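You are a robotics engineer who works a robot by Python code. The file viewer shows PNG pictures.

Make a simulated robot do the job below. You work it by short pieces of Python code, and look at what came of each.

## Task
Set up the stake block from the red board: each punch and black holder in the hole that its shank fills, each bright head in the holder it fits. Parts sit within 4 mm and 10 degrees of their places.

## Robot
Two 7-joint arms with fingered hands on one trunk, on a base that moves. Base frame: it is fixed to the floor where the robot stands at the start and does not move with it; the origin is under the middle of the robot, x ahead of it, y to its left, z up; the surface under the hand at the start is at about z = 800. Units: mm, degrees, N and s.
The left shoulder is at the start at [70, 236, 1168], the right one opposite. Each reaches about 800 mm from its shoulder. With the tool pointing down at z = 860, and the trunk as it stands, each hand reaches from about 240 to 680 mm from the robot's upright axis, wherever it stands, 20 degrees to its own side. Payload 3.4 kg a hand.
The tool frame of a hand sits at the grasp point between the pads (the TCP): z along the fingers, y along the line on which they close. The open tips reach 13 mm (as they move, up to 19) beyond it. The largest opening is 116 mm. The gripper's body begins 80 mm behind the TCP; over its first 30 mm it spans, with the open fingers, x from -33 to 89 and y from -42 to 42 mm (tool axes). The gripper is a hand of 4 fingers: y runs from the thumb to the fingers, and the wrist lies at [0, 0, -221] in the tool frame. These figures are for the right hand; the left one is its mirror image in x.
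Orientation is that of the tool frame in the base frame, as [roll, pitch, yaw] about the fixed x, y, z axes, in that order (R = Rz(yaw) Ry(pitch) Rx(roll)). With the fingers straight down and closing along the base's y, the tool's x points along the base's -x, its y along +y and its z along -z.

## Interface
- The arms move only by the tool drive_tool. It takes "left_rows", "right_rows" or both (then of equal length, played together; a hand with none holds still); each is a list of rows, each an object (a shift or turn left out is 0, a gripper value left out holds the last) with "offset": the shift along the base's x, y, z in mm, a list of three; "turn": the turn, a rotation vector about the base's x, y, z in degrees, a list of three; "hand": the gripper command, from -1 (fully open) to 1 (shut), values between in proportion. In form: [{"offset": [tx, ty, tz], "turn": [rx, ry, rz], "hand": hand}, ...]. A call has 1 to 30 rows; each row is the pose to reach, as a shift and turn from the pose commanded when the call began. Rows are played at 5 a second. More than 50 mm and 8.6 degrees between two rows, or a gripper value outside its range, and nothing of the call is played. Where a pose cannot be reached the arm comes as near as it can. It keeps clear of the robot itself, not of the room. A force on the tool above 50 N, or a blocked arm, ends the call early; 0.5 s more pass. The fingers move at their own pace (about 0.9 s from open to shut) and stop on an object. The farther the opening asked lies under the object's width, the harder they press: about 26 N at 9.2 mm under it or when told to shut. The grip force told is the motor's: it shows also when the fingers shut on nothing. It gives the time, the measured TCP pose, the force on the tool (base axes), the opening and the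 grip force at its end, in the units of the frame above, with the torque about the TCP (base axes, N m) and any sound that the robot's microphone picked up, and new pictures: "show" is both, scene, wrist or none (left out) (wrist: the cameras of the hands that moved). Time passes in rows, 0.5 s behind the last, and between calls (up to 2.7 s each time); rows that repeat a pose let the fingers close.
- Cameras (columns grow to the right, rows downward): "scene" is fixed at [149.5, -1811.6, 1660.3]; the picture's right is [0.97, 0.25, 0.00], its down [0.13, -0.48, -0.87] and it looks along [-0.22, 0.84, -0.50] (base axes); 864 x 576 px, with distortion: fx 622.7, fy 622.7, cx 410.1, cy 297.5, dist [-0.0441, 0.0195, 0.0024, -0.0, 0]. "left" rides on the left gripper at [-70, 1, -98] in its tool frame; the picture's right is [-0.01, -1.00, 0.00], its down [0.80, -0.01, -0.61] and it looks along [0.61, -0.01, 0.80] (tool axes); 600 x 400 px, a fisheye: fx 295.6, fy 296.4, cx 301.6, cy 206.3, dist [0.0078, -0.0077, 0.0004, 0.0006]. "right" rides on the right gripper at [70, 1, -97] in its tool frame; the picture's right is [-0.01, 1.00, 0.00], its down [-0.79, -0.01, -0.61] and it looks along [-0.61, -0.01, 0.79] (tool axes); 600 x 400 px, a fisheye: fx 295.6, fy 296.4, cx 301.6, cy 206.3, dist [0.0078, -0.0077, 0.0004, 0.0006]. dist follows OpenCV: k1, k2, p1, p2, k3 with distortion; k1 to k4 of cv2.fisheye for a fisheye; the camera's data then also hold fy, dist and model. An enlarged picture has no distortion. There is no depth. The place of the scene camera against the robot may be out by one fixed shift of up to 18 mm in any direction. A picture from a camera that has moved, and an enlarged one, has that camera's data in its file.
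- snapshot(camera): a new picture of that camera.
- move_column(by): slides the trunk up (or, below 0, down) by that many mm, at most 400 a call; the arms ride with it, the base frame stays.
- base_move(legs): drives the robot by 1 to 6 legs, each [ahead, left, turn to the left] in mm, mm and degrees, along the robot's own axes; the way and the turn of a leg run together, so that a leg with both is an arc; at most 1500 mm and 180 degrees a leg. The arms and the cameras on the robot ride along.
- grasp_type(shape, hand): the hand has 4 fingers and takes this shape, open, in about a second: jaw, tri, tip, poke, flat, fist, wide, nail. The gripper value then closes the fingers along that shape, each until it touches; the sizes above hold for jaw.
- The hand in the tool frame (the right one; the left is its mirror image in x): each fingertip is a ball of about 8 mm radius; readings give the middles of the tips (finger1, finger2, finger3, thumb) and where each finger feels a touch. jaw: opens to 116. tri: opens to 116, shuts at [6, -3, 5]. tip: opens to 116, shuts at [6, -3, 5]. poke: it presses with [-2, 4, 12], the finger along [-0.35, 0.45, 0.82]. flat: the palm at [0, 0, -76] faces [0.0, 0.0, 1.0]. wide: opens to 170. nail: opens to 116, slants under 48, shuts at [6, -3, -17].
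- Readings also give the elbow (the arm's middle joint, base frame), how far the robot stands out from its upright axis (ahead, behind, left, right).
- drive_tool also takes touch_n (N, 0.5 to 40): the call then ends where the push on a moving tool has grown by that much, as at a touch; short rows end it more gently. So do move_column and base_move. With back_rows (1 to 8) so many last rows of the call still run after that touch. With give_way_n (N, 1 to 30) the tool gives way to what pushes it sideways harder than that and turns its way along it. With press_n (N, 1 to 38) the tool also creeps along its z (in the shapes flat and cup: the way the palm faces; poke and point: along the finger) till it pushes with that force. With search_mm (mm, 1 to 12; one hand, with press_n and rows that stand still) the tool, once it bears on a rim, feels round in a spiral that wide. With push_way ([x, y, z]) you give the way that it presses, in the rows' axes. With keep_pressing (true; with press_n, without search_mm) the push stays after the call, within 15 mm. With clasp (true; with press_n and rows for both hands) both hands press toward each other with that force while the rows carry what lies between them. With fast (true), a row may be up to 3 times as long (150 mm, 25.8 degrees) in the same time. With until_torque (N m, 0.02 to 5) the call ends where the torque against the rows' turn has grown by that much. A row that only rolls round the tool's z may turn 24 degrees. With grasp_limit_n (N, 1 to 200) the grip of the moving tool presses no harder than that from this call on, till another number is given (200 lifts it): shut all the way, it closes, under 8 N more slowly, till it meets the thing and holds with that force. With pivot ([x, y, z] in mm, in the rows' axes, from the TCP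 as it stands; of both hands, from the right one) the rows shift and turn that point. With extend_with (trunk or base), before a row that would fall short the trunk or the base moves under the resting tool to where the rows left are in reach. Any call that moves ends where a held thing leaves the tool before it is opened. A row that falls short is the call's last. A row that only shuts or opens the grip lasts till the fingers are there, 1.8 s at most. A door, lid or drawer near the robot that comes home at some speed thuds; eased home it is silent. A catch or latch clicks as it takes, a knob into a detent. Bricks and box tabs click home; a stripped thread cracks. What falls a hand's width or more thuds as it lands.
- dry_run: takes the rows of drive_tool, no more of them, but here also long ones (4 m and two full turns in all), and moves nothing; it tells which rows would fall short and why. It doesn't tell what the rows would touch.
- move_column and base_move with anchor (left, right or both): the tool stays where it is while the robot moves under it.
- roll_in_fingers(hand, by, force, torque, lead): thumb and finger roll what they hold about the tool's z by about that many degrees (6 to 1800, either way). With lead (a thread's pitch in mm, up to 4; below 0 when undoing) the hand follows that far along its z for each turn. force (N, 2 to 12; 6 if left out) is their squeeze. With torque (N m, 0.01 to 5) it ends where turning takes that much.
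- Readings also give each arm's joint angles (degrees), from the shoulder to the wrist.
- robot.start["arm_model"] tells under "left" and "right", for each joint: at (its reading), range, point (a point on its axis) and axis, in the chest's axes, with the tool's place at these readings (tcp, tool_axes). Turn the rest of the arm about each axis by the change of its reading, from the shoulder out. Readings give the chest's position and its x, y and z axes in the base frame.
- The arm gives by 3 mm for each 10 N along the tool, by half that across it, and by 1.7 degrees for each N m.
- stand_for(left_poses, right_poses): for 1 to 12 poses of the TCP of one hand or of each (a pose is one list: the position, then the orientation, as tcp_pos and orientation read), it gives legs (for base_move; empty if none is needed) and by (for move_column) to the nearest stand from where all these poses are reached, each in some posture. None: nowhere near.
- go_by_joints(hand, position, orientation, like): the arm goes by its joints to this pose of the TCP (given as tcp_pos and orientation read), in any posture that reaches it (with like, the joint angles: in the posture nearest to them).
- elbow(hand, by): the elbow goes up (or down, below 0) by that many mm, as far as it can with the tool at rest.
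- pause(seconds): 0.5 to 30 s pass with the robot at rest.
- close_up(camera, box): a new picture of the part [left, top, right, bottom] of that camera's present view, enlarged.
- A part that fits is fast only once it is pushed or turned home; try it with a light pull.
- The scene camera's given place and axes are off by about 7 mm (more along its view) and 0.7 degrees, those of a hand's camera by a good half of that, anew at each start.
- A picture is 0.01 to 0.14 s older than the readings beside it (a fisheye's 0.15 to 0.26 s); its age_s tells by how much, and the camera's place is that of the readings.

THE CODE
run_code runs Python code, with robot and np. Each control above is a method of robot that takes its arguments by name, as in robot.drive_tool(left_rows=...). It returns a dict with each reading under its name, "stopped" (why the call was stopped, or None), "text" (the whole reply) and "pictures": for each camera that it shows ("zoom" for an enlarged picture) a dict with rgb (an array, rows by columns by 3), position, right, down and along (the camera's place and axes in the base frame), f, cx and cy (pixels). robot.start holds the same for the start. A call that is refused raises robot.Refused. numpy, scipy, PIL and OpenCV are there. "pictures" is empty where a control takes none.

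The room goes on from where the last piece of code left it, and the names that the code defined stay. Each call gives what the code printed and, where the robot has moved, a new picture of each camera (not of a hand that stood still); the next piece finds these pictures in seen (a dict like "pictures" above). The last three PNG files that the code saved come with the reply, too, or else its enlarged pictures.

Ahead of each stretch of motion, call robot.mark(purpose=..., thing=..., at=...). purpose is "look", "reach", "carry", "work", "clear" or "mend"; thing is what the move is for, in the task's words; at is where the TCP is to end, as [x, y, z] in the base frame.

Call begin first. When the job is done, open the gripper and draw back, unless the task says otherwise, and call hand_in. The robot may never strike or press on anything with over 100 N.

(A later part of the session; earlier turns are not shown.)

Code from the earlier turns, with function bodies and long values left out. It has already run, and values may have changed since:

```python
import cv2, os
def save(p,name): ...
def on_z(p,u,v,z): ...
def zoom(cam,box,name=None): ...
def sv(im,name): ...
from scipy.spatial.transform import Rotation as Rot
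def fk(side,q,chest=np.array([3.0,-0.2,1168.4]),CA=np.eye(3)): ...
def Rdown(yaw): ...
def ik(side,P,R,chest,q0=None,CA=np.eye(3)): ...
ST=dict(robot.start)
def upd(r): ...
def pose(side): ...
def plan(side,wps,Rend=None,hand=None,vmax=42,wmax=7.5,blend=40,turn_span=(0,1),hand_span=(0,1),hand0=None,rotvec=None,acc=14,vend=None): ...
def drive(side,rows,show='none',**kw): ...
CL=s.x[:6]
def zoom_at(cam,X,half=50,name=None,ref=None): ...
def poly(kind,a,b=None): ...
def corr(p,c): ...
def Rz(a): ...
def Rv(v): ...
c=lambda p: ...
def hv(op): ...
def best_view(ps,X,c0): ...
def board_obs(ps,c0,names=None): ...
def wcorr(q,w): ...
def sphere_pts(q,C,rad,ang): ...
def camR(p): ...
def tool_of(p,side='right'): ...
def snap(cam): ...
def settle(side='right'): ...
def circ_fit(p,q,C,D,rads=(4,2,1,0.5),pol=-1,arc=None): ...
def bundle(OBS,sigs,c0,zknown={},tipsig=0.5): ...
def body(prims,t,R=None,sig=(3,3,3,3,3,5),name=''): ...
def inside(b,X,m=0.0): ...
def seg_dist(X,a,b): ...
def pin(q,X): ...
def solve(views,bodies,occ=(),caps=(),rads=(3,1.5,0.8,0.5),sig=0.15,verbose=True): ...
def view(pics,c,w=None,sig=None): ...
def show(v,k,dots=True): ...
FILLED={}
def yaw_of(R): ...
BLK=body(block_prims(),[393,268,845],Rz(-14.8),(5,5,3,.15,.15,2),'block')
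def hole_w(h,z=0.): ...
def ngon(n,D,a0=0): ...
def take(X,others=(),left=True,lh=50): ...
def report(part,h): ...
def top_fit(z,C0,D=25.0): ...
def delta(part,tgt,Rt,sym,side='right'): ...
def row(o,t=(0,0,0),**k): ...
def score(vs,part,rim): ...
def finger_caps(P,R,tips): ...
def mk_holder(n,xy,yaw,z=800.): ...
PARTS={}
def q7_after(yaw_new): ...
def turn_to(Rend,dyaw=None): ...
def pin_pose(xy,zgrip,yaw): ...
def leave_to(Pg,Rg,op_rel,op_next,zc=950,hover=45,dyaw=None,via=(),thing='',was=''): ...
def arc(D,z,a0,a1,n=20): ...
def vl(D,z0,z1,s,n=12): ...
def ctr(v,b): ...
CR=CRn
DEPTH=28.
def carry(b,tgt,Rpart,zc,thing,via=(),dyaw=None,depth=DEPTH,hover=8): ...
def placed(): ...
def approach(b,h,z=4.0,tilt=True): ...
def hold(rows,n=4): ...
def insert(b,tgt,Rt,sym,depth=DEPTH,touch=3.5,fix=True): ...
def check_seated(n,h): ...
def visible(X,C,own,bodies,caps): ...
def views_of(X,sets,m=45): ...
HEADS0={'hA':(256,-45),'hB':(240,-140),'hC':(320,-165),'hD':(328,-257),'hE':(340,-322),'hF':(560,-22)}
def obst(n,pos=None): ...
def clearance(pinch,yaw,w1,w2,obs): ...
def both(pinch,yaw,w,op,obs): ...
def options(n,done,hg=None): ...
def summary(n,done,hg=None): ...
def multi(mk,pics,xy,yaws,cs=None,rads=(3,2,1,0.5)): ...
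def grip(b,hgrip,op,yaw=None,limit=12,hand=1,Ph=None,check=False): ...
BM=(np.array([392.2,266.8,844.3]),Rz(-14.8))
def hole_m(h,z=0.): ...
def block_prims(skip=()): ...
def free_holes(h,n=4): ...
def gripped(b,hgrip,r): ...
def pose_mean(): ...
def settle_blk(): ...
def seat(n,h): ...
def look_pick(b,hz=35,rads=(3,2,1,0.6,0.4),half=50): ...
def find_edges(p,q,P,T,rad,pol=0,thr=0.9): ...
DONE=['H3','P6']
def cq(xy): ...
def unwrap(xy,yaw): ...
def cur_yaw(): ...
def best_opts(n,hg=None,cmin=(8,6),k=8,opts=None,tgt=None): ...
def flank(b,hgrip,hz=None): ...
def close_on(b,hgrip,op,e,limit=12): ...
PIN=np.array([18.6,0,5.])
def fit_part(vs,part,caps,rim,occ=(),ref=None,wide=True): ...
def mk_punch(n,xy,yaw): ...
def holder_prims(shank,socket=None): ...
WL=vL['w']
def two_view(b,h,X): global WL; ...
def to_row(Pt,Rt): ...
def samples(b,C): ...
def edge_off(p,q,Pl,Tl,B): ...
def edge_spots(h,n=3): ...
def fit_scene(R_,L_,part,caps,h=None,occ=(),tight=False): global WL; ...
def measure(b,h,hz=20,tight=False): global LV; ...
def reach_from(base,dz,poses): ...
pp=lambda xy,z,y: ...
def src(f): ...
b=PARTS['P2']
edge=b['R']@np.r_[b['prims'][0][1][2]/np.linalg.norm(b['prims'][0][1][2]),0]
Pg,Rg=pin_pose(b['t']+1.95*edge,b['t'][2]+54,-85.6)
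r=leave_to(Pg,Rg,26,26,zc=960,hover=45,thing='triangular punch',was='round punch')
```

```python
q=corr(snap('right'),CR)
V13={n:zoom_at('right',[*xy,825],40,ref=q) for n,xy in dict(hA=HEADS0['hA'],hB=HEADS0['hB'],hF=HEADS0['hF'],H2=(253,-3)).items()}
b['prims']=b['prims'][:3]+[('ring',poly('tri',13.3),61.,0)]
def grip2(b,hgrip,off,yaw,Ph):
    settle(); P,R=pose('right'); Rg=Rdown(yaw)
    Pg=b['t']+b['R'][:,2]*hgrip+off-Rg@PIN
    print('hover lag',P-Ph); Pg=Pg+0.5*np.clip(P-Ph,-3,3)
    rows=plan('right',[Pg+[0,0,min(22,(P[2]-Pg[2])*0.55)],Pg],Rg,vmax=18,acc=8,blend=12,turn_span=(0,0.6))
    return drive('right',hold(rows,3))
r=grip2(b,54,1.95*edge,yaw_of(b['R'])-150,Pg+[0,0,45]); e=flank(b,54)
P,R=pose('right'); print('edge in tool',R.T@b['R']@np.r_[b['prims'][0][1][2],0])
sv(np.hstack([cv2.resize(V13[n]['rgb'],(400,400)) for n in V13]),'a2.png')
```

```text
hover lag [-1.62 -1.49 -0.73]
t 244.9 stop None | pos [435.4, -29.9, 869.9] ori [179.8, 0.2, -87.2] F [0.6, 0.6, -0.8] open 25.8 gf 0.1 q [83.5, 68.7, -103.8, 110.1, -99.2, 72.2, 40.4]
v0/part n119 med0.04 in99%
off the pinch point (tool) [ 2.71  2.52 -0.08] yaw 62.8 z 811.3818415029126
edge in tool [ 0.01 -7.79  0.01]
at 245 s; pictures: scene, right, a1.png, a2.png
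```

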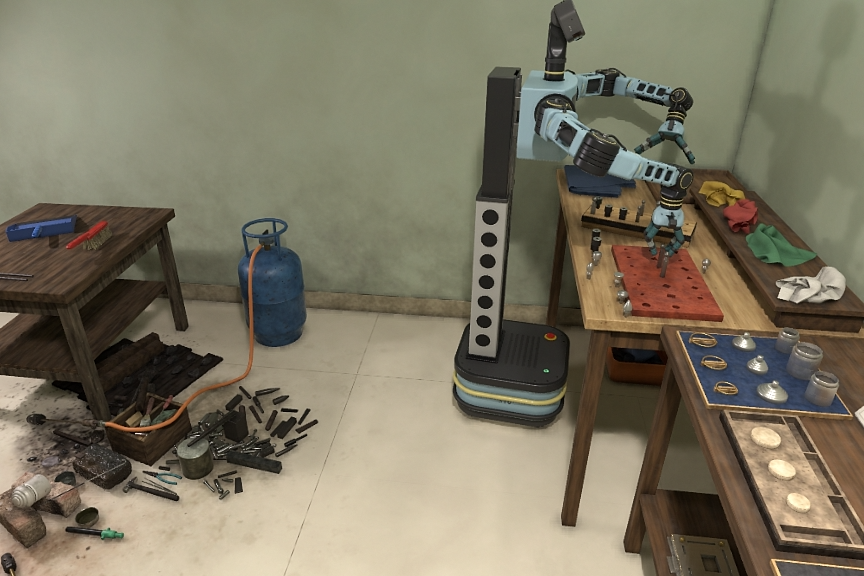

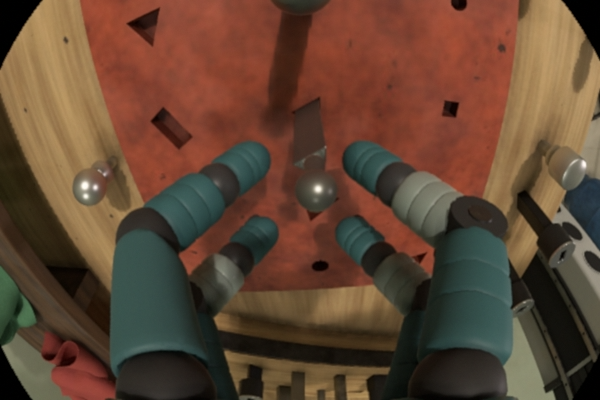

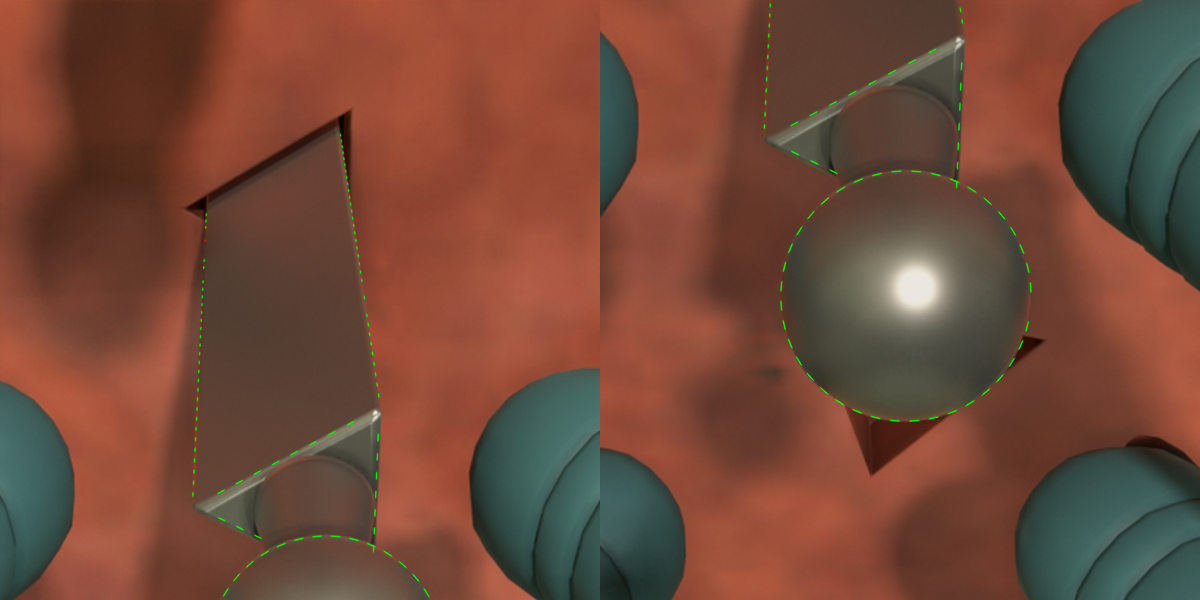

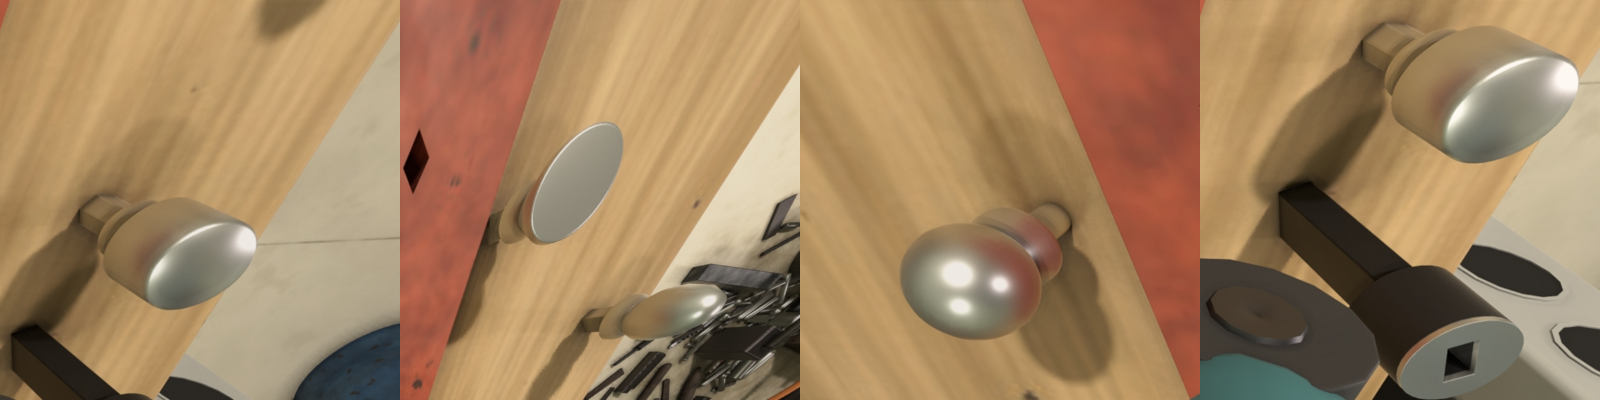

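```python
P,R=pose('right'); o=R@np.array([2.1,0.2,0]); r=drive('right',[row(o,hand=hv(20))]*3); e=flank(b,54); print(r['right_fingertips'])
```

```text
t 246.0 stop None | pos [434.2, -31.6, 868.4] ori [179.8, 0.2, -87.2] F [-0.2, 0.0, 0.3] open 19.4 gf 0.1 q [83.4, 69.0, -103.8, 110.1, -99.2, 72.2, 40.1]
v0/part n123 med0.03 in98%
off the pinch point (tool) [ 0.85  1.64 -1.25] yaw 62.3 z 811.5445177155459
[[18.9, 16.1, 4.0], [-18.8, 16.5, 4.0], [-19.1, -15.6, 3.7], [17.5, -17.1, 4.5]]
at 246 s; pictures: scene, right, a1.png
```

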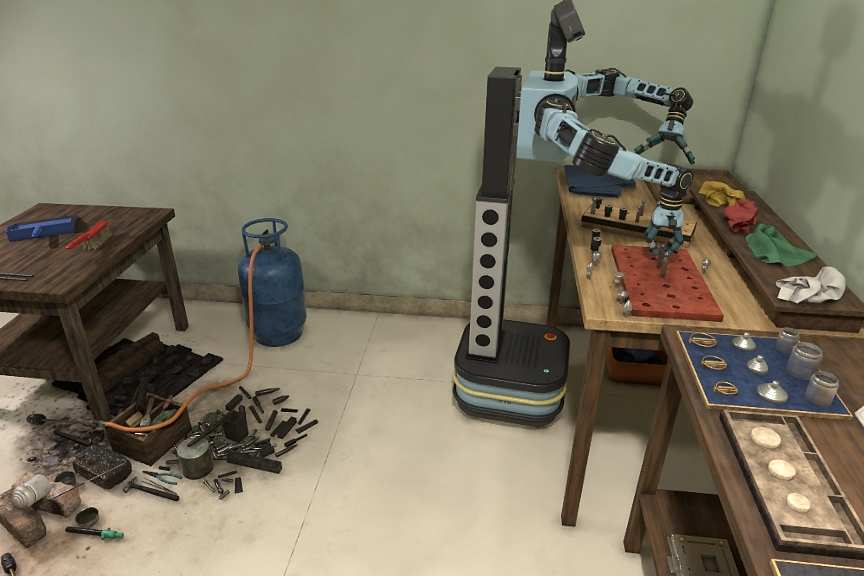

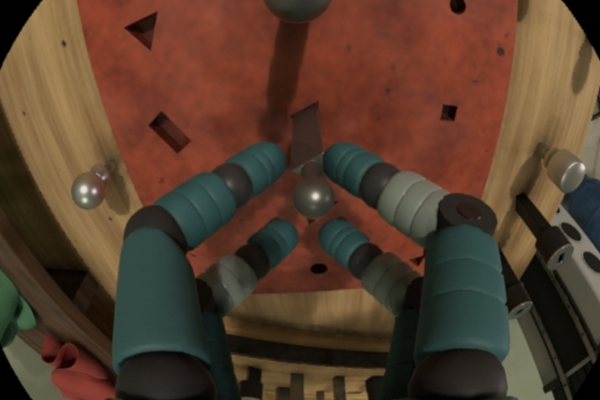

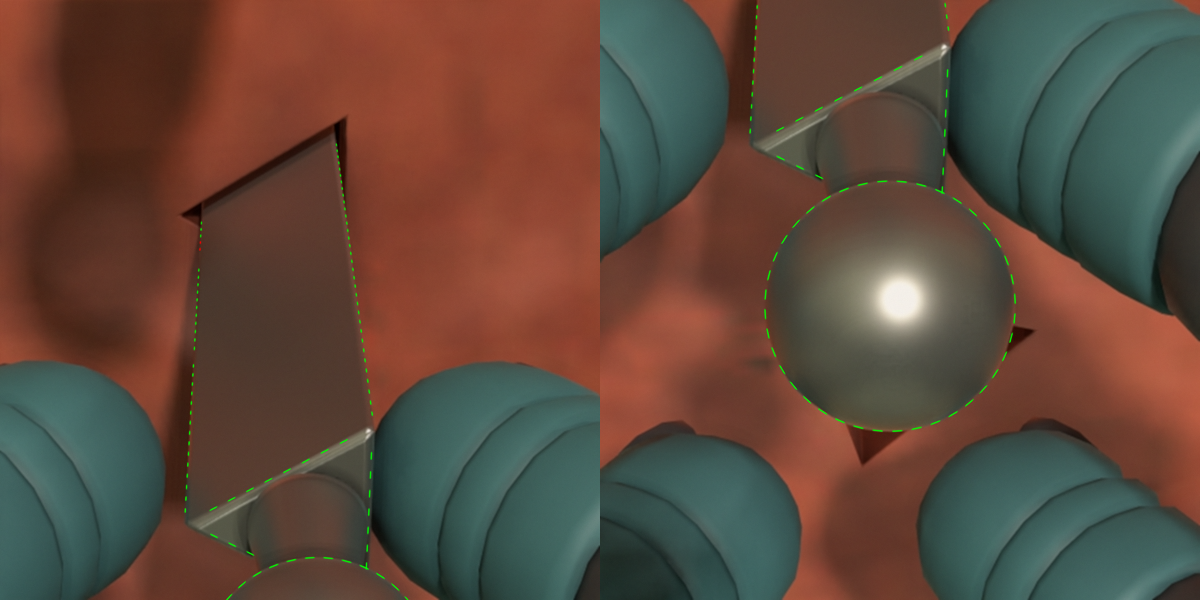

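```python
r=drive('right',[row([0,0,0],hand=1)]*2,grasp_limit_n=12); print(r['right_fingertips'],r['right_touch']); e=flank(b,54)
P,R=pose('right'); print('edge in tool',R.T@b['R']@np.r_[b['prims'][0][1][2],0],'tilt',np.degrees(b['R'][:2,2]))
```

```text
t 247.5 stop None | pos [434.3, -31.7, 868.2] ori [179.8, 0.2, -87.2] F [0.4, 0.1, 0.6] open 7.9 gf 11.5 q [83.4, 69.0, -103.8, 110.1, -99.2, 72.2, 40.1]
[[18.7, 11.6, 4.2], [-18.9, 5.3, 3.4], [-19.0, -6.1, 3.2], [17.8, -11.2, 3.4]] [[18.7, 6.0, 4.0], None, None, [19.7, -6.1, 4.2]]
v0/part n100 med0.03 in97%
off the pinch point (tool) [ 0.63  2.69 -0.89] yaw 61.4 z 811.009798241736
edge in tool [ 0.2  -7.79 -0.13] tilt [-0.92 -0.29]
at 247 s; pictures: scene, right, a1.png
```

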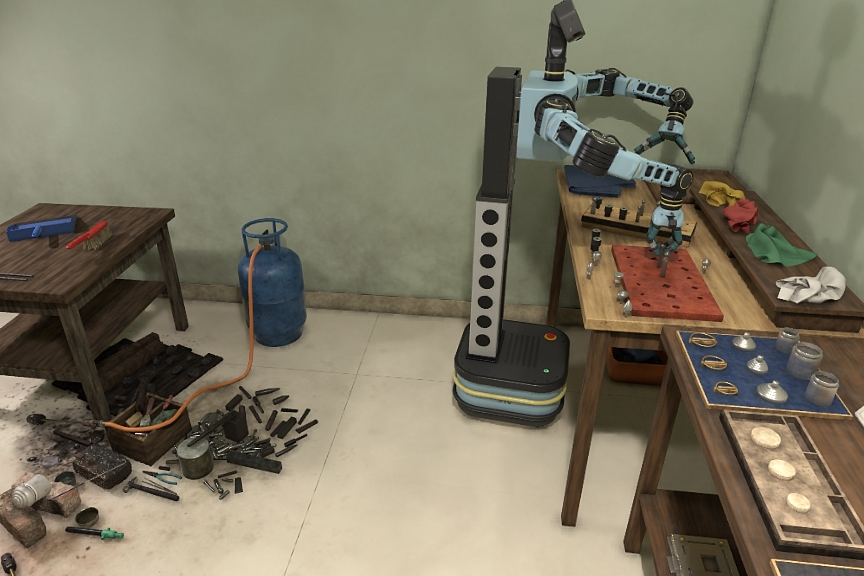

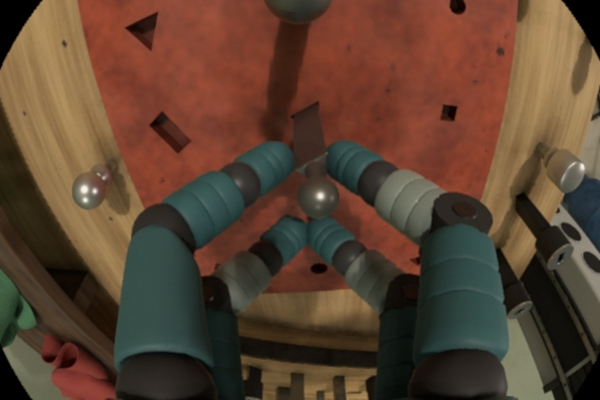

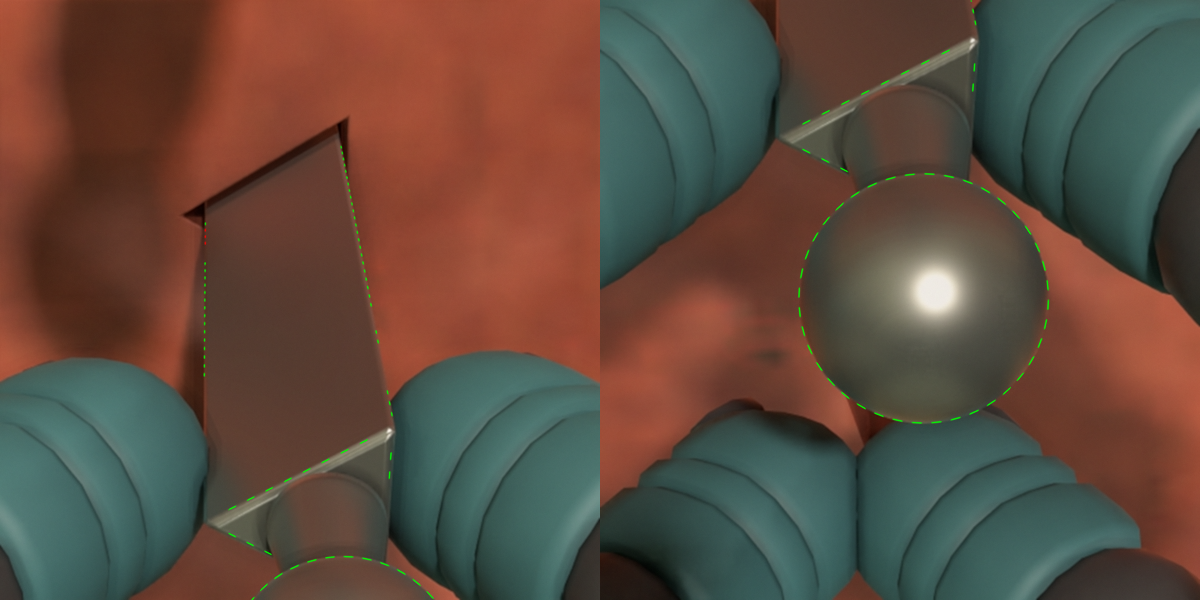

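```python
P,R=pose('right'); b['inh']=(R.T@(b['t']-P),R.T@b['R']); b['zmin']=None; b['b0']=25
Rp=BM[1]@Rz(0); print(yaw_of(Rp@b['inh'][1].T))
r=carry(b,hole_m('B6'),Rp,988,'triangular punch',hover=10)
if r: e=measure(b,'B6')
```

```text
-163.3577653002525
t 249.4 stop stopped in row 8 (right hand): the held thing left the tool; the commanded pose is now the measured one | pos [460.9, 22.3, 988.2] ori [179.8, 0.0, -107.6] F [-0.3, -0.4, -0.1] open 0.0 gf 4.7 q [92.7, 61.3, -93.5, 110.3, -89.1, 88.5, 66.5]
scores [34, 31, 28, 34, 31, 32, 33, 33, 33, 28, 30, 34, 30, 26, 26, 32]
v0/block n19 med0.06 in95% | v0/part n19 med0.05 in100% | v1/block n120 med0.04 in99% | v1/part n27 med0.11 in93%
foot-hole (block axes) [ -28.03 -264.13   84.32] tilt [-0.2  -4.41] yaw 58.25 sd [0.08 0.3  0.2  0.51 0.1  0.96] | block [393.67 264.46 846.9 ] -14.8
in hand [14.17  2.98 57.17] lean [4.65 0.12]
at 249 s; pictures: scene, right, a1.png
```

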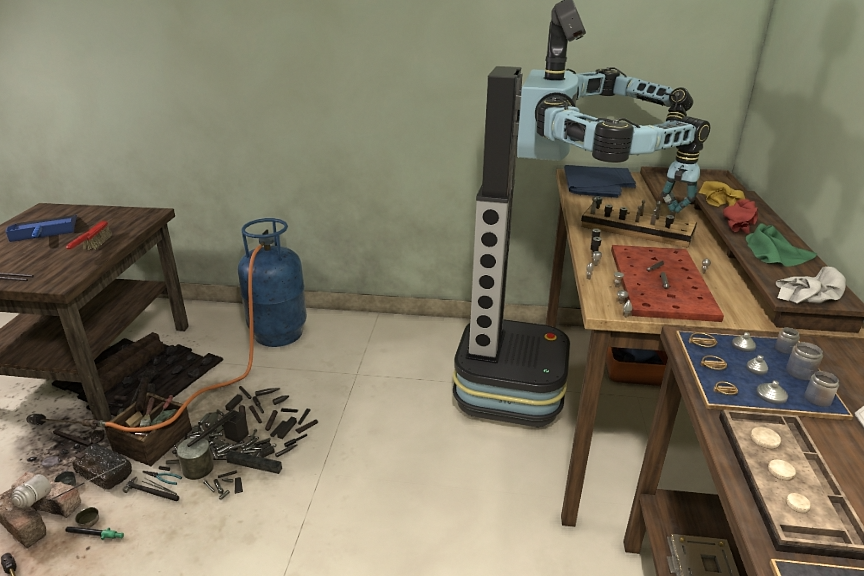

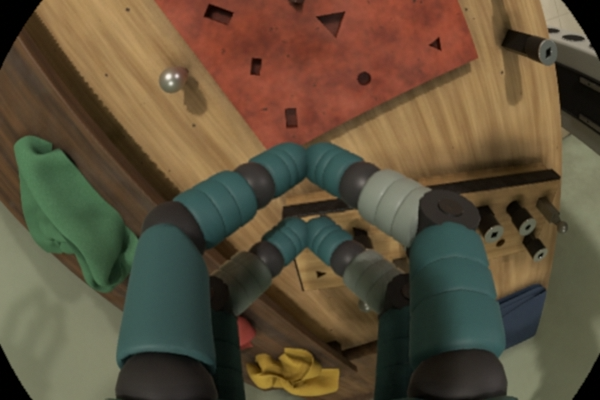

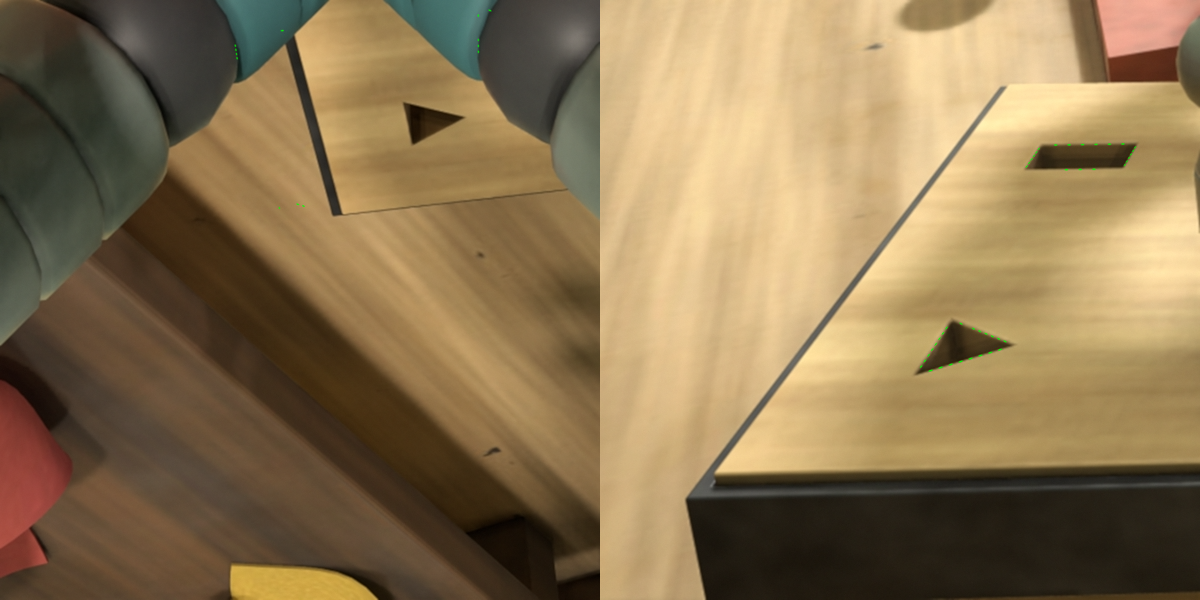

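```python
print(r['text'][:900])
r=upd(robot.pause(seconds=1.0))
zs=zoom('scene',[600,230,730,325]); 
ql=wcorr(corr(snap('left'),CL),WL); zl=zoom_at('left',[440,-110,825],34,ref=ql)
zr=zoom('right',[200,0,400,100])
save(zs,'a1.png'); sv(zl['rgb'][::-1,::-1],'a2.png'); save(zr,'a3.png')
```

```text
time_s: 249.4
left_tcp_pos: [458.0, 455.4, 1001.3]
left_orientation: [-179.8, -35.2, -108.0]
left_contact_force: [-0.3, 0.5, 0.6]
left_ft_torque: [-0.02, 0.04, 0.02]
left_opening: 167.6
left_gripper_force: 0.1
left_shape: wide
left_fingertips: [[-18.9, 94.3, -13.8], [18.5, 91.7, -11.9], [18.8, -94.5, -12.7], [-19.2, -92.7, -12.1]]
left_joint angles: [85.2, 61.6, -89.4, 98.8, -58.8, 76.2, 13.9]
left_elbow: [234.6, 734.9, 1201.3]
right_tcp_pos: [460.9, 22.3, 988.2]
right_orientation: [179.8, 0.0, -107.6]
right_contact_force: [-0.3, -0.4, -0.1]
right_ft_torque: [0.11, -0.05, 0.02]
right_opening: 0.0
right_gripper_force: 4.7
right_shape: tip
right_fingertips: [[19.4, 6.1, 4.0], [-19.4, 7.8, 4.7], [-19.2, -6.5, 4.8], [18.2, -7.3, 5.4]]
right_joint angles: [92.7, 61.3, -93.5, 110.3, -89.1, 88.5, 66.5]
right_elbow: [235.1, -185.9, 1219.4]
right joints allow a turn about the tool's z of: [100.0,
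at 250 s; pictures: scene, a1.png, a2.png, a3.png
```

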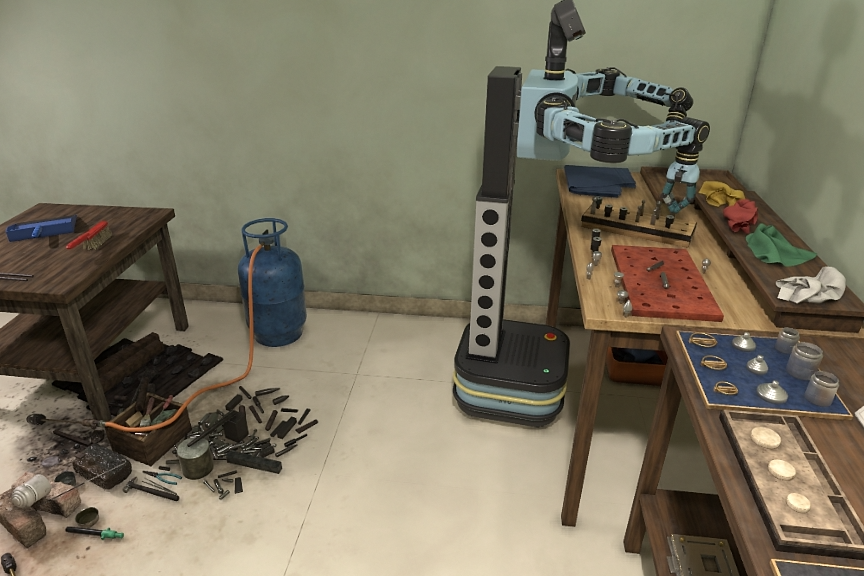

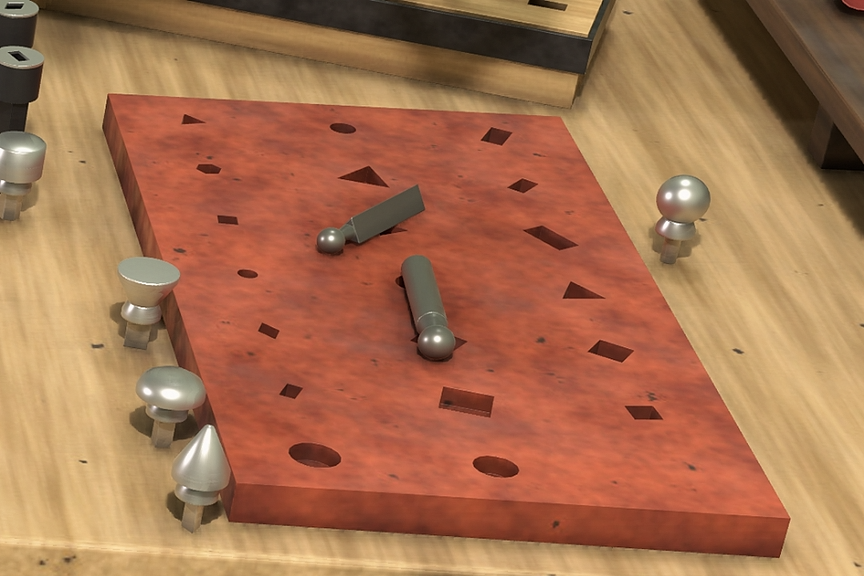

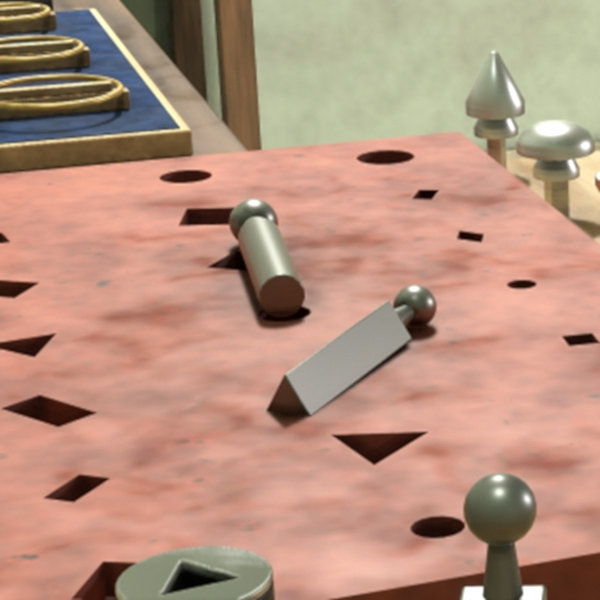

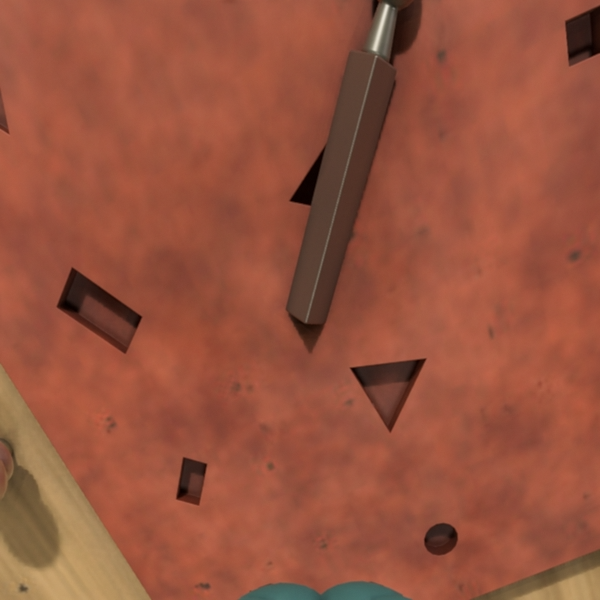

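```python
BLK['t'],BLK['R']=BM[0].copy(),BM[1].copy(); print('WL',WL)
ql0=wcorr(corr(zl,CL),WL); qs=zs; qr=corr(zr,CR)
ZB=819.5
# rough ends from the scene close-up
def sc(u,v,z): return on_z(zs,u,v,z)
print('P2 ball',sc(331,241,ZB+6.5),'P2 foot ridge',sc(418,185,ZB+11.7),'P3 ball',sc(436,342,ZB+8),'P3 foot',sc(415,263,ZB+9))
print('right: foot ridge',on_z(qr,307,323,ZB+11.7),'top ridge',on_z(qr,376,55,ZB+13.7))
print('left: P2 ball',on_z(ql0,599-415,599-305,ZB+6.5),'P3 ball',on_z(ql0,599-254,599-222,ZB+8),'P3 foot',on_z(ql0,599-283,599-295,ZB+7))
P,R=pose('right'); ql=wcorr(corr(snap('left'),CL),WL)
z1=zoom_at('left',P,34,ref=ql); z2=zoom_at('scene',P,48)
sv(np.hstack([z1['rgb'][::-1,::-1],cv2.resize(z2['rgb'],(900,600))]),'a1.png')
am=robot.start['arm_model']['right']; print(am)
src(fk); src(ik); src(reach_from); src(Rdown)
```

```text
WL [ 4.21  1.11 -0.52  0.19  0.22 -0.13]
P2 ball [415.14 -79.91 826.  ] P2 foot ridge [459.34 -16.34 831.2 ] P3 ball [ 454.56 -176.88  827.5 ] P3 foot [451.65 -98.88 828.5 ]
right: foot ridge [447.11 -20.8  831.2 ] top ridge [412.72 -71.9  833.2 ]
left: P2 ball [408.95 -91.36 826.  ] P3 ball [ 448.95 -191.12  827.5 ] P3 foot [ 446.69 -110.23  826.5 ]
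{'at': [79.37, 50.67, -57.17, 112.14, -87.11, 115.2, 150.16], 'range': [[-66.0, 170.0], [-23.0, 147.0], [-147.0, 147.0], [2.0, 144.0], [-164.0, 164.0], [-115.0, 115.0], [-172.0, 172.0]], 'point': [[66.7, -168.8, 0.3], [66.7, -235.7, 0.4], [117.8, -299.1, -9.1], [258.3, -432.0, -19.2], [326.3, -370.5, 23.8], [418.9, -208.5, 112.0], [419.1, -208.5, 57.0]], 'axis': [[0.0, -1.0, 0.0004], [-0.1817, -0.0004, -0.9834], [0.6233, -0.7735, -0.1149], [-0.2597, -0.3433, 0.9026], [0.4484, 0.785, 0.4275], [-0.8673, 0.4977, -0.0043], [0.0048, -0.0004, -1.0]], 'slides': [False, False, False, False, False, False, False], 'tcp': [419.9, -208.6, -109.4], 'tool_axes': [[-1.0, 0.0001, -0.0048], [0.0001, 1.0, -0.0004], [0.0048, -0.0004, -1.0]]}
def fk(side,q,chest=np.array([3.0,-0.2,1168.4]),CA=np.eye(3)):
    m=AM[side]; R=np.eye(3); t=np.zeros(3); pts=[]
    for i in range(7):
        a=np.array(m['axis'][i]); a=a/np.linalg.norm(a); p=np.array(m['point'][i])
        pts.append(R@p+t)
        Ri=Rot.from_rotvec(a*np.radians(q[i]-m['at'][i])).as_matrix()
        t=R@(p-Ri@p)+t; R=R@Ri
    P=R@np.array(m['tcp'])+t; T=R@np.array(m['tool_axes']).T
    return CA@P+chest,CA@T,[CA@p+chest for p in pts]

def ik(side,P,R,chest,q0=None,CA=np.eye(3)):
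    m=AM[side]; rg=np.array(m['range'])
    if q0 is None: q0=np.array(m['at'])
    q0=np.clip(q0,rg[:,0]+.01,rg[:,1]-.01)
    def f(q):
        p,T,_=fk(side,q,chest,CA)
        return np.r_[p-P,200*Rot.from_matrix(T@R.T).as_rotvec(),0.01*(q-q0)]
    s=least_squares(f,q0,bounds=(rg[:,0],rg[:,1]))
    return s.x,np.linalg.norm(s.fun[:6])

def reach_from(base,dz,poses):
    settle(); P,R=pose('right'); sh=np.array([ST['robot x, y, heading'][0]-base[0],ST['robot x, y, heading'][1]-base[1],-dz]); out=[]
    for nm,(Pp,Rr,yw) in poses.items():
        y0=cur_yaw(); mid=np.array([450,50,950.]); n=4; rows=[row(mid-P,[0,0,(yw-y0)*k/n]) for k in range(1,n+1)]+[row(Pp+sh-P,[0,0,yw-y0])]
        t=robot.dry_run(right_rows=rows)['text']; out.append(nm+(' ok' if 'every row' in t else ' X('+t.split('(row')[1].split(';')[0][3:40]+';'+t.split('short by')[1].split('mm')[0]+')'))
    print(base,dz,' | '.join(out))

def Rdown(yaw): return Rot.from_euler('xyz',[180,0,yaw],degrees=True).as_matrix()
at 250 s; pictures: a1.png
```

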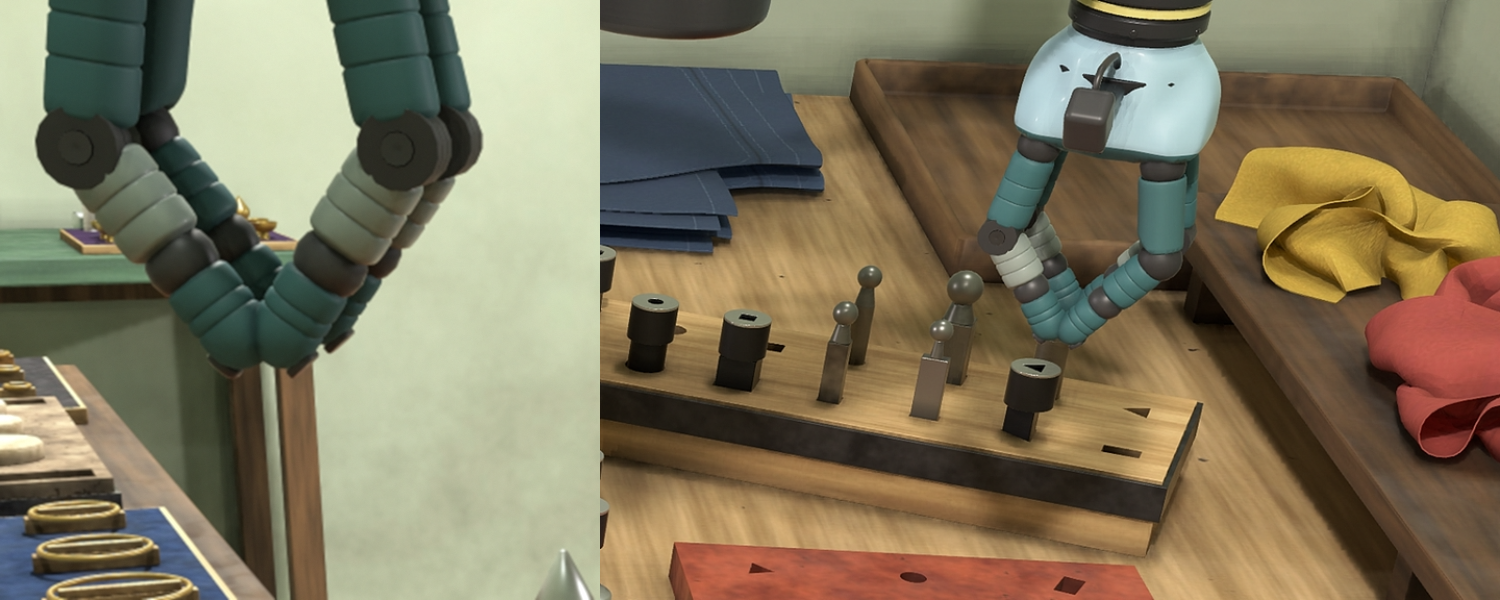

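```python
def Rtilt(yaw,tau):
    """fingers swung by tau toward the camera's azimuth (yaw)"""
    return Rdown(yaw)@Rv([0,tau,0])
print(Rtilt(0,45))
def hand_pts(P,R,w1,w2):
    caps=finger_caps(P,R,[(19,w1,5),(-19,w2,4),(-19,-w2,4),(19,-w1,5)])
    X=np.vstack([a+np.linspace(0,1,12)[:,None]*(b-a) for a,b,r in caps]); rr=np.concatenate([np.full(12,r) if r>10 else np.linspace(8.3,10.5,12) for a,b,r in caps])
    G=np.array([[x,y,z] for x in(-23,0,23) for y in(-35,-17,0,17,35) for z in(-88,-105,-120)]+[[x,y,z] for x in(50,65,79) for y in(-6,6) for z in(-90,-110)],float)
    return np.vstack([X,P+G@R.T]),np.r_[rr,np.full(len(G),10.)]
def clear3(P,R,w1,w2,obs,floor=None):
    X,rr=hand_pts(P,R,w1,w2); m=1e9 if floor is None else (X[:,2]-rr-floor).min()
    for x,y,r,zt in obs:
        dh=np.maximum(np.hypot(X[:,0]-x,X[:,1]-y)-r,0); dz=np.maximum(X[:,2]-zt,0); m=min(m,(np.hypot(dh,dz)-rr).min())
    return m
def inblock(): return [o for h,n in FILLED.items() for o in obst(n,hole_m(h,-DEPTH))]
ob=inblock()
for tau in (35,45):
  for dep in (15,22,28):
    print('tau',tau,'depth',dep,[(y,int(min(clear3(hole_m('B1',55-dep)-Rtilt(y,tau)@PIN,Rtilt(y,tau),w1,w2,ob,844.3) for w1,w2 in((14,6),(19,19))))) for y in range(75,200,10)])
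print({k:v for k,v in ST.items() if 'chest' in k or 'robot' in k})
P,R=pose('right'); ch=np.array(ST['chest_pos']) if 'chest_pos' in ST else None; print(list(ST.keys()))
```

```text
[[ 0.71  0.    0.71]
 [ 0.   -1.   -0.  ]
 [ 0.71  0.   -0.71]]
tau 35 depth 15 [(75, -11), (85, -5), (95, -7), (105, -9), (115, -9), (125, -6), (135, 1), (145, -1), (155, -1), (165, 2), (175, 10), (185, 10), (195, 9)]
tau 35 depth 22 [(75, -11), (85, -6), (95, -7), (105, -10), (115, -10), (125, -9), (135, 0), (145, -7), (155, -7), (165, -3), (175, 3), (185, 3), (195, 3)]
tau 35 depth 28 [(75, -11), (85, -9), (95, -8), (105, -13), (115, -13), (125, -10), (135, -4), (145, -10), (155, -11), (165, -6), (175, -2), (185, -2), (195, -2)]
tau 45 depth 15 [(75, -12), (85, -8), (95, -7), (105, -10), (115, -10), (125, -9), (135, -3), (145, -9), (155, -9), (165, -4), (175, 5), (185, 1), (195, 2)]
tau 45 depth 22 [(75, -13), (85, -12), (95, -10), (105, -13), (115, -13), (125, -10), (135, -8), (145, -12), (155, -13), (165, -6), (175, -1), (185, -2), (195, -1)]
tau 45 depth 28 [(75, -13), (85, -13), (95, -11), (105, -13), (115, -13), (125, -10), (135, -12), (145, -13), (155, -13), (165, -7), (175, -7), (185, -7), (195, -7)]
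{'robot x, y, heading': [11.2, 275.2, -0.3], 'chest position': [14.2, 274.8, 1212.6], 'chest axes': [[1.0, -0.0004, -0.0029], [0.0004, 1.0, -0.0002], [0.0029, 0.0002, 1.0]]}
['stopped', 'text', 'time_s', 'left_tcp_pos', 'left_orientation', 'left_contact_force', 'left_ft_torque', 'left_opening', 'left_gripper_force', 'left_shape', 'left_fingertips', 'left_joint angles', 'left_elbow', 'right_tcp_pos', 'right_orientation', 'right_contact_force', 'right_ft_torque', 'right_opening', 'right_gripper_force', 'right_shape', 'right_fingertips', 'right_joint angles', 'right_elbow', 'trunk travel left (down, up)', 'robot x, y, heading', 'stands out', 'chest position', 'chest axes', 'pictures', 'arm_model', "left joints allow a turn about the tool's z of", 'left_mean force', 'left_touch', 'right_mean force', "right joints allow a turn about the tool's z of", 'right_touch', 'stopped in row 9 (right hand)', 'stopped in row 14 (right hand)', 'stopped in row 17 (right hand)', 'stopped in row 16 (right hand)', 'stopped in row 15 (right hand)', 'stopped in row 7 (right hand)', 'heard', 'stopped in row 8 (right hand)']
at 250 s; pictures: none, as the robot has not moved
```

```python
def lying(b,ball,foot,up=None):
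    u=np.array(ball,float)-foot; u/=np.linalg.norm(u); x=np.array([0,0,1.])-u*u[2]; x/=np.linalg.norm(x)
    b['R']=np.c_[x,np.cross(u,x),u]
    if up is not None: b['R']=b['R']@Rz(up)
    b['t']=np.array(ball,float)-u*b['zc']; b['zmin']=None
HOME3=PARTS['P3']['t'].copy(); HOME2=np.array([433.2,-50.5,810.6])
b=PARTS['P3']; lying(b,[442.7,-183,827.5],np.array([439.8,-104,826.4])); print(b['t'],b['zc'],HOME3)
az=np.degrees(np.arctan2(b['R'][1,2],b['R'][0,2])); Rg=Rtilt(az,-45); Pg=b['t']+b['R'][:,2]*50+[0,0,2]-Rg@PIN
Ru=Rtilt(az,45); Pu=HOME3+[0,0,50]-Ru@PIN
P,R=pose('right')
def rw(Pt,Rt): P,R=pose('right'); return row(Pt-P,Rot.from_matrix(Rt@R.T).as_rotvec(degrees=True))
print(az,Pg,Pu); print(robot.dry_run(right_rows=[rw(Pg+[0,0,35],Rg),rw(Pg,Rg),rw((Pg+Pu)/2+[0,0,40],Rdown(az)),rw(Pu+[0,0,20],Ru),rw(Pu,Ru)])['text'])
FILLED_=dict(FILLED); print(sorted({(y,int(both(hole_m('B1',55-28),y,13.85,23,ob))) for y in range(-180,180,10)}))
```

```text
[ 439.8  -104.06  826.4 ] 79.0 [ 440.02 -109.56  810.6 ]
-87.89768118853601 [ 441.28 -144.41  845.78] [439.4  -92.88 850.98]
every row is in reach
right fingertips at the last pose, as now bent (base frame): [[434.0, -111.0, 862.0], [434.0, -84.0, 834.0], [444.0, -84.0, 834.0], [445.0, -110.0, 861.0]]
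[(-180, 12), (-170, 15), (-160, 19), (-150, 14), (-140, 9), (-130, 5), (-120, 2), (-110, 1), (-100, 1), (-90, 3), (-80, 3), (-70, -3), (-60, -8), (-50, -8), (-40, -8), (-30, -8), (-20, -8), (-10, -8), (0, -8), (10, -8), (20, -8), (30, -8), (40, -4), (50, -2), (60, 0), (70, 1), (80, 1), (90, 0), (100, -2), (110, -4), (120, -2), (130, 1), (140, 8), (150, 11), (160, 11), (170, 11)]
at 250 s; pictures: scene
```

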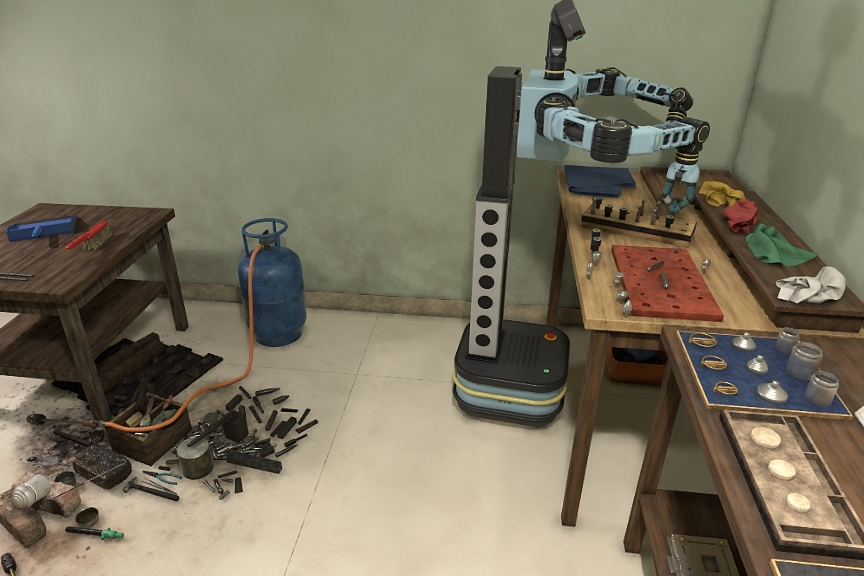

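```python
settle(); robot.mark(purpose='mend',thing='round punch that fell over',at=[float(v) for v in Pg])
Ph=Pg+[0,0,32]
rows=plan('right',[Ph+[0,15,45],Ph],Rg,hand=hv(28),hand0=1,hand_span=(0,0.5),turn_span=(0,0.9),blend=40,wmax=8.3)
r=drive('right',hold(rows))
q=corr(settle(),CR); z=zoom_at('right',b['t']+b['R'][:,2]*50,50,ref=q); P,R=pose('right')
b['sig']=np.array([5,6,1,.4,.1,5]); b['piv']=50; v=view([z],CR)
solve([v],[b],caps=finger_caps(P,R,ST['right_fingertips']),rads=(5,3,2,1,0.5)); print(b['t'],b['R'][:,2],b['sd']); sv(show(v,0),'a1.png')
```

```text
t 253.1 stop None | pos [440.9, -143.9, 876.5] ori [179.6, 45.5, -88.5] F [0.8, -0.7, -0.3] open 27.9 gf 0.0 q [65.8, 71.5, -92.9, 59.8, -39.2, 81.6, -28.7]
v0/part n111 med0.03 in100%
[ 442.04 -108.01  826.23] [ 0.02 -1.    0.02] [0.02 0.32 0.16 0.11 0.1  0.04]
at 253 s; pictures: scene, right, a1.png
```

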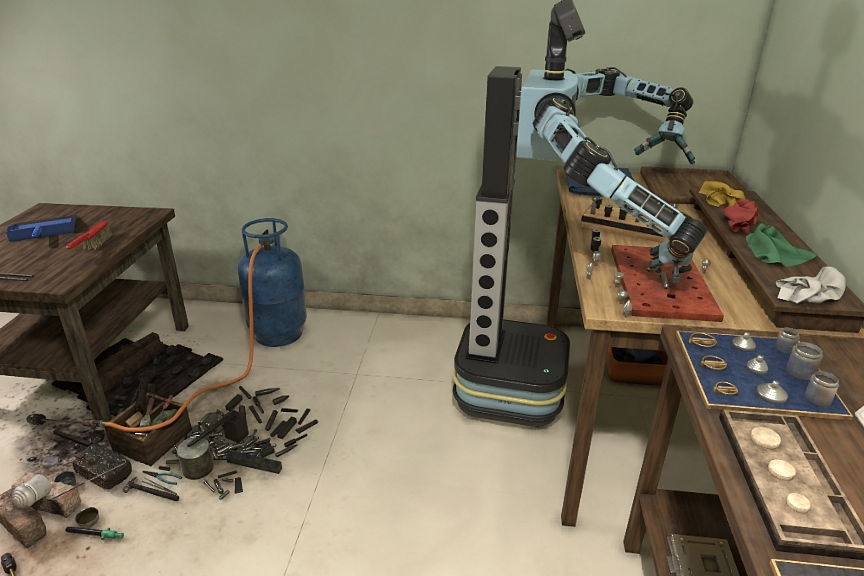

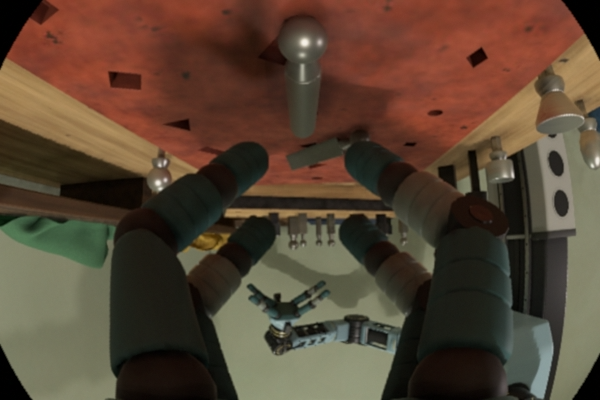

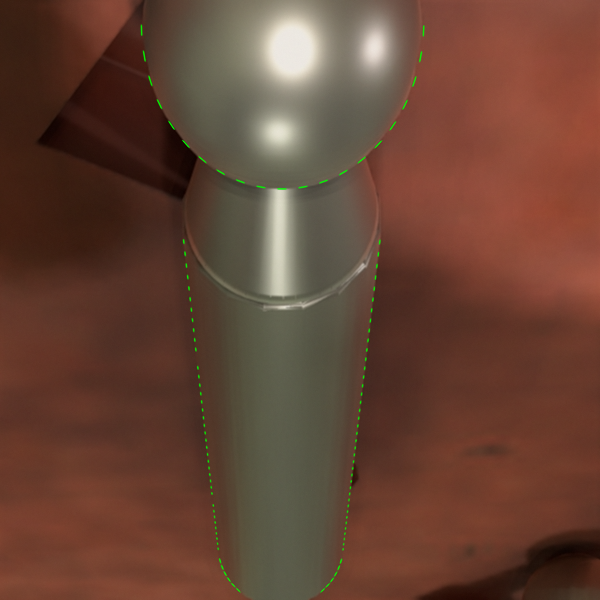

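```python
V14={n:zoom_at('right',[*HEADS0[n],825],45,ref=q) for n in ['hC','hA','hB','hF']}; V14['P2']=zoom_at('right',[425,-55,826],50,ref=q)
sv(np.hstack([cv2.resize(V14[n]['rgb'],(400,400))[::-1,::-1] for n in ['hC','hA','hB','hF']]),'a2.png')
az=np.degrees(np.arctan2(b['R'][1,2],b['R'][0,2])); Rg=Rtilt(az,-45); Pg=b['t']+b['R'][:,2]*50-Rg@PIN; print(Pg,P)
o=Pg-P; t=Rot.from_matrix(Rg@R.T).as_rotvec(degrees=True); print(o,t)
rows=[row(o*[.5,.5,.25],t*.5),row(o*[1,1,.55],t),row(o+[0,0,8],t,hand=hv(23))]+[row(o+[0,0,5.5],t,hand=hv(23))]*3
r=drive('right',rows)
q=corr(settle(),CR); z=zoom_at('right',b['t']+b['R'][:,2]*60,50,ref=q); P,R=pose('right')
b['sig']=np.array([3,3,2,.4,.1,1]); v=view([z],CR); solve([v],[b],caps=finger_caps(P,R,ST['right_fingertips']),rads=(3,2,1,0.5)); sv(show(v,0),'a1.png')
print('axis - pinch (world)',b['t']+b['R'][:,2]*50-(P+R@PIN),r['right_fingertips'])
```

```text
[ 443.04 -148.37  844.05] [ 441.85 -146.17  876.34]
[  1.19  -2.19 -32.29] [-0.27 -0.06 -0.4 ]
t 254.4 stop None | pos [442.7, -146.8, 849.0] ori [179.9, 45.0, -88.8] F [0.4, 0.3, -0.4] open 24.9 gf 0.0 q [63.8, 67.7, -95.7, 54.1, -36.5, 80.1, -32.8]
v0/part n135 med0.06 in100%
axis - pinch (world) [-0.08  0.94 -6.82] [[19.0, 19.2, 4.0], [-18.7, 19.5, 3.2], [-19.2, -19.3, 4.2], [18.5, -20.2, 3.9]]
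at 254 s; pictures: scene, right, a2.png, a1.png
```

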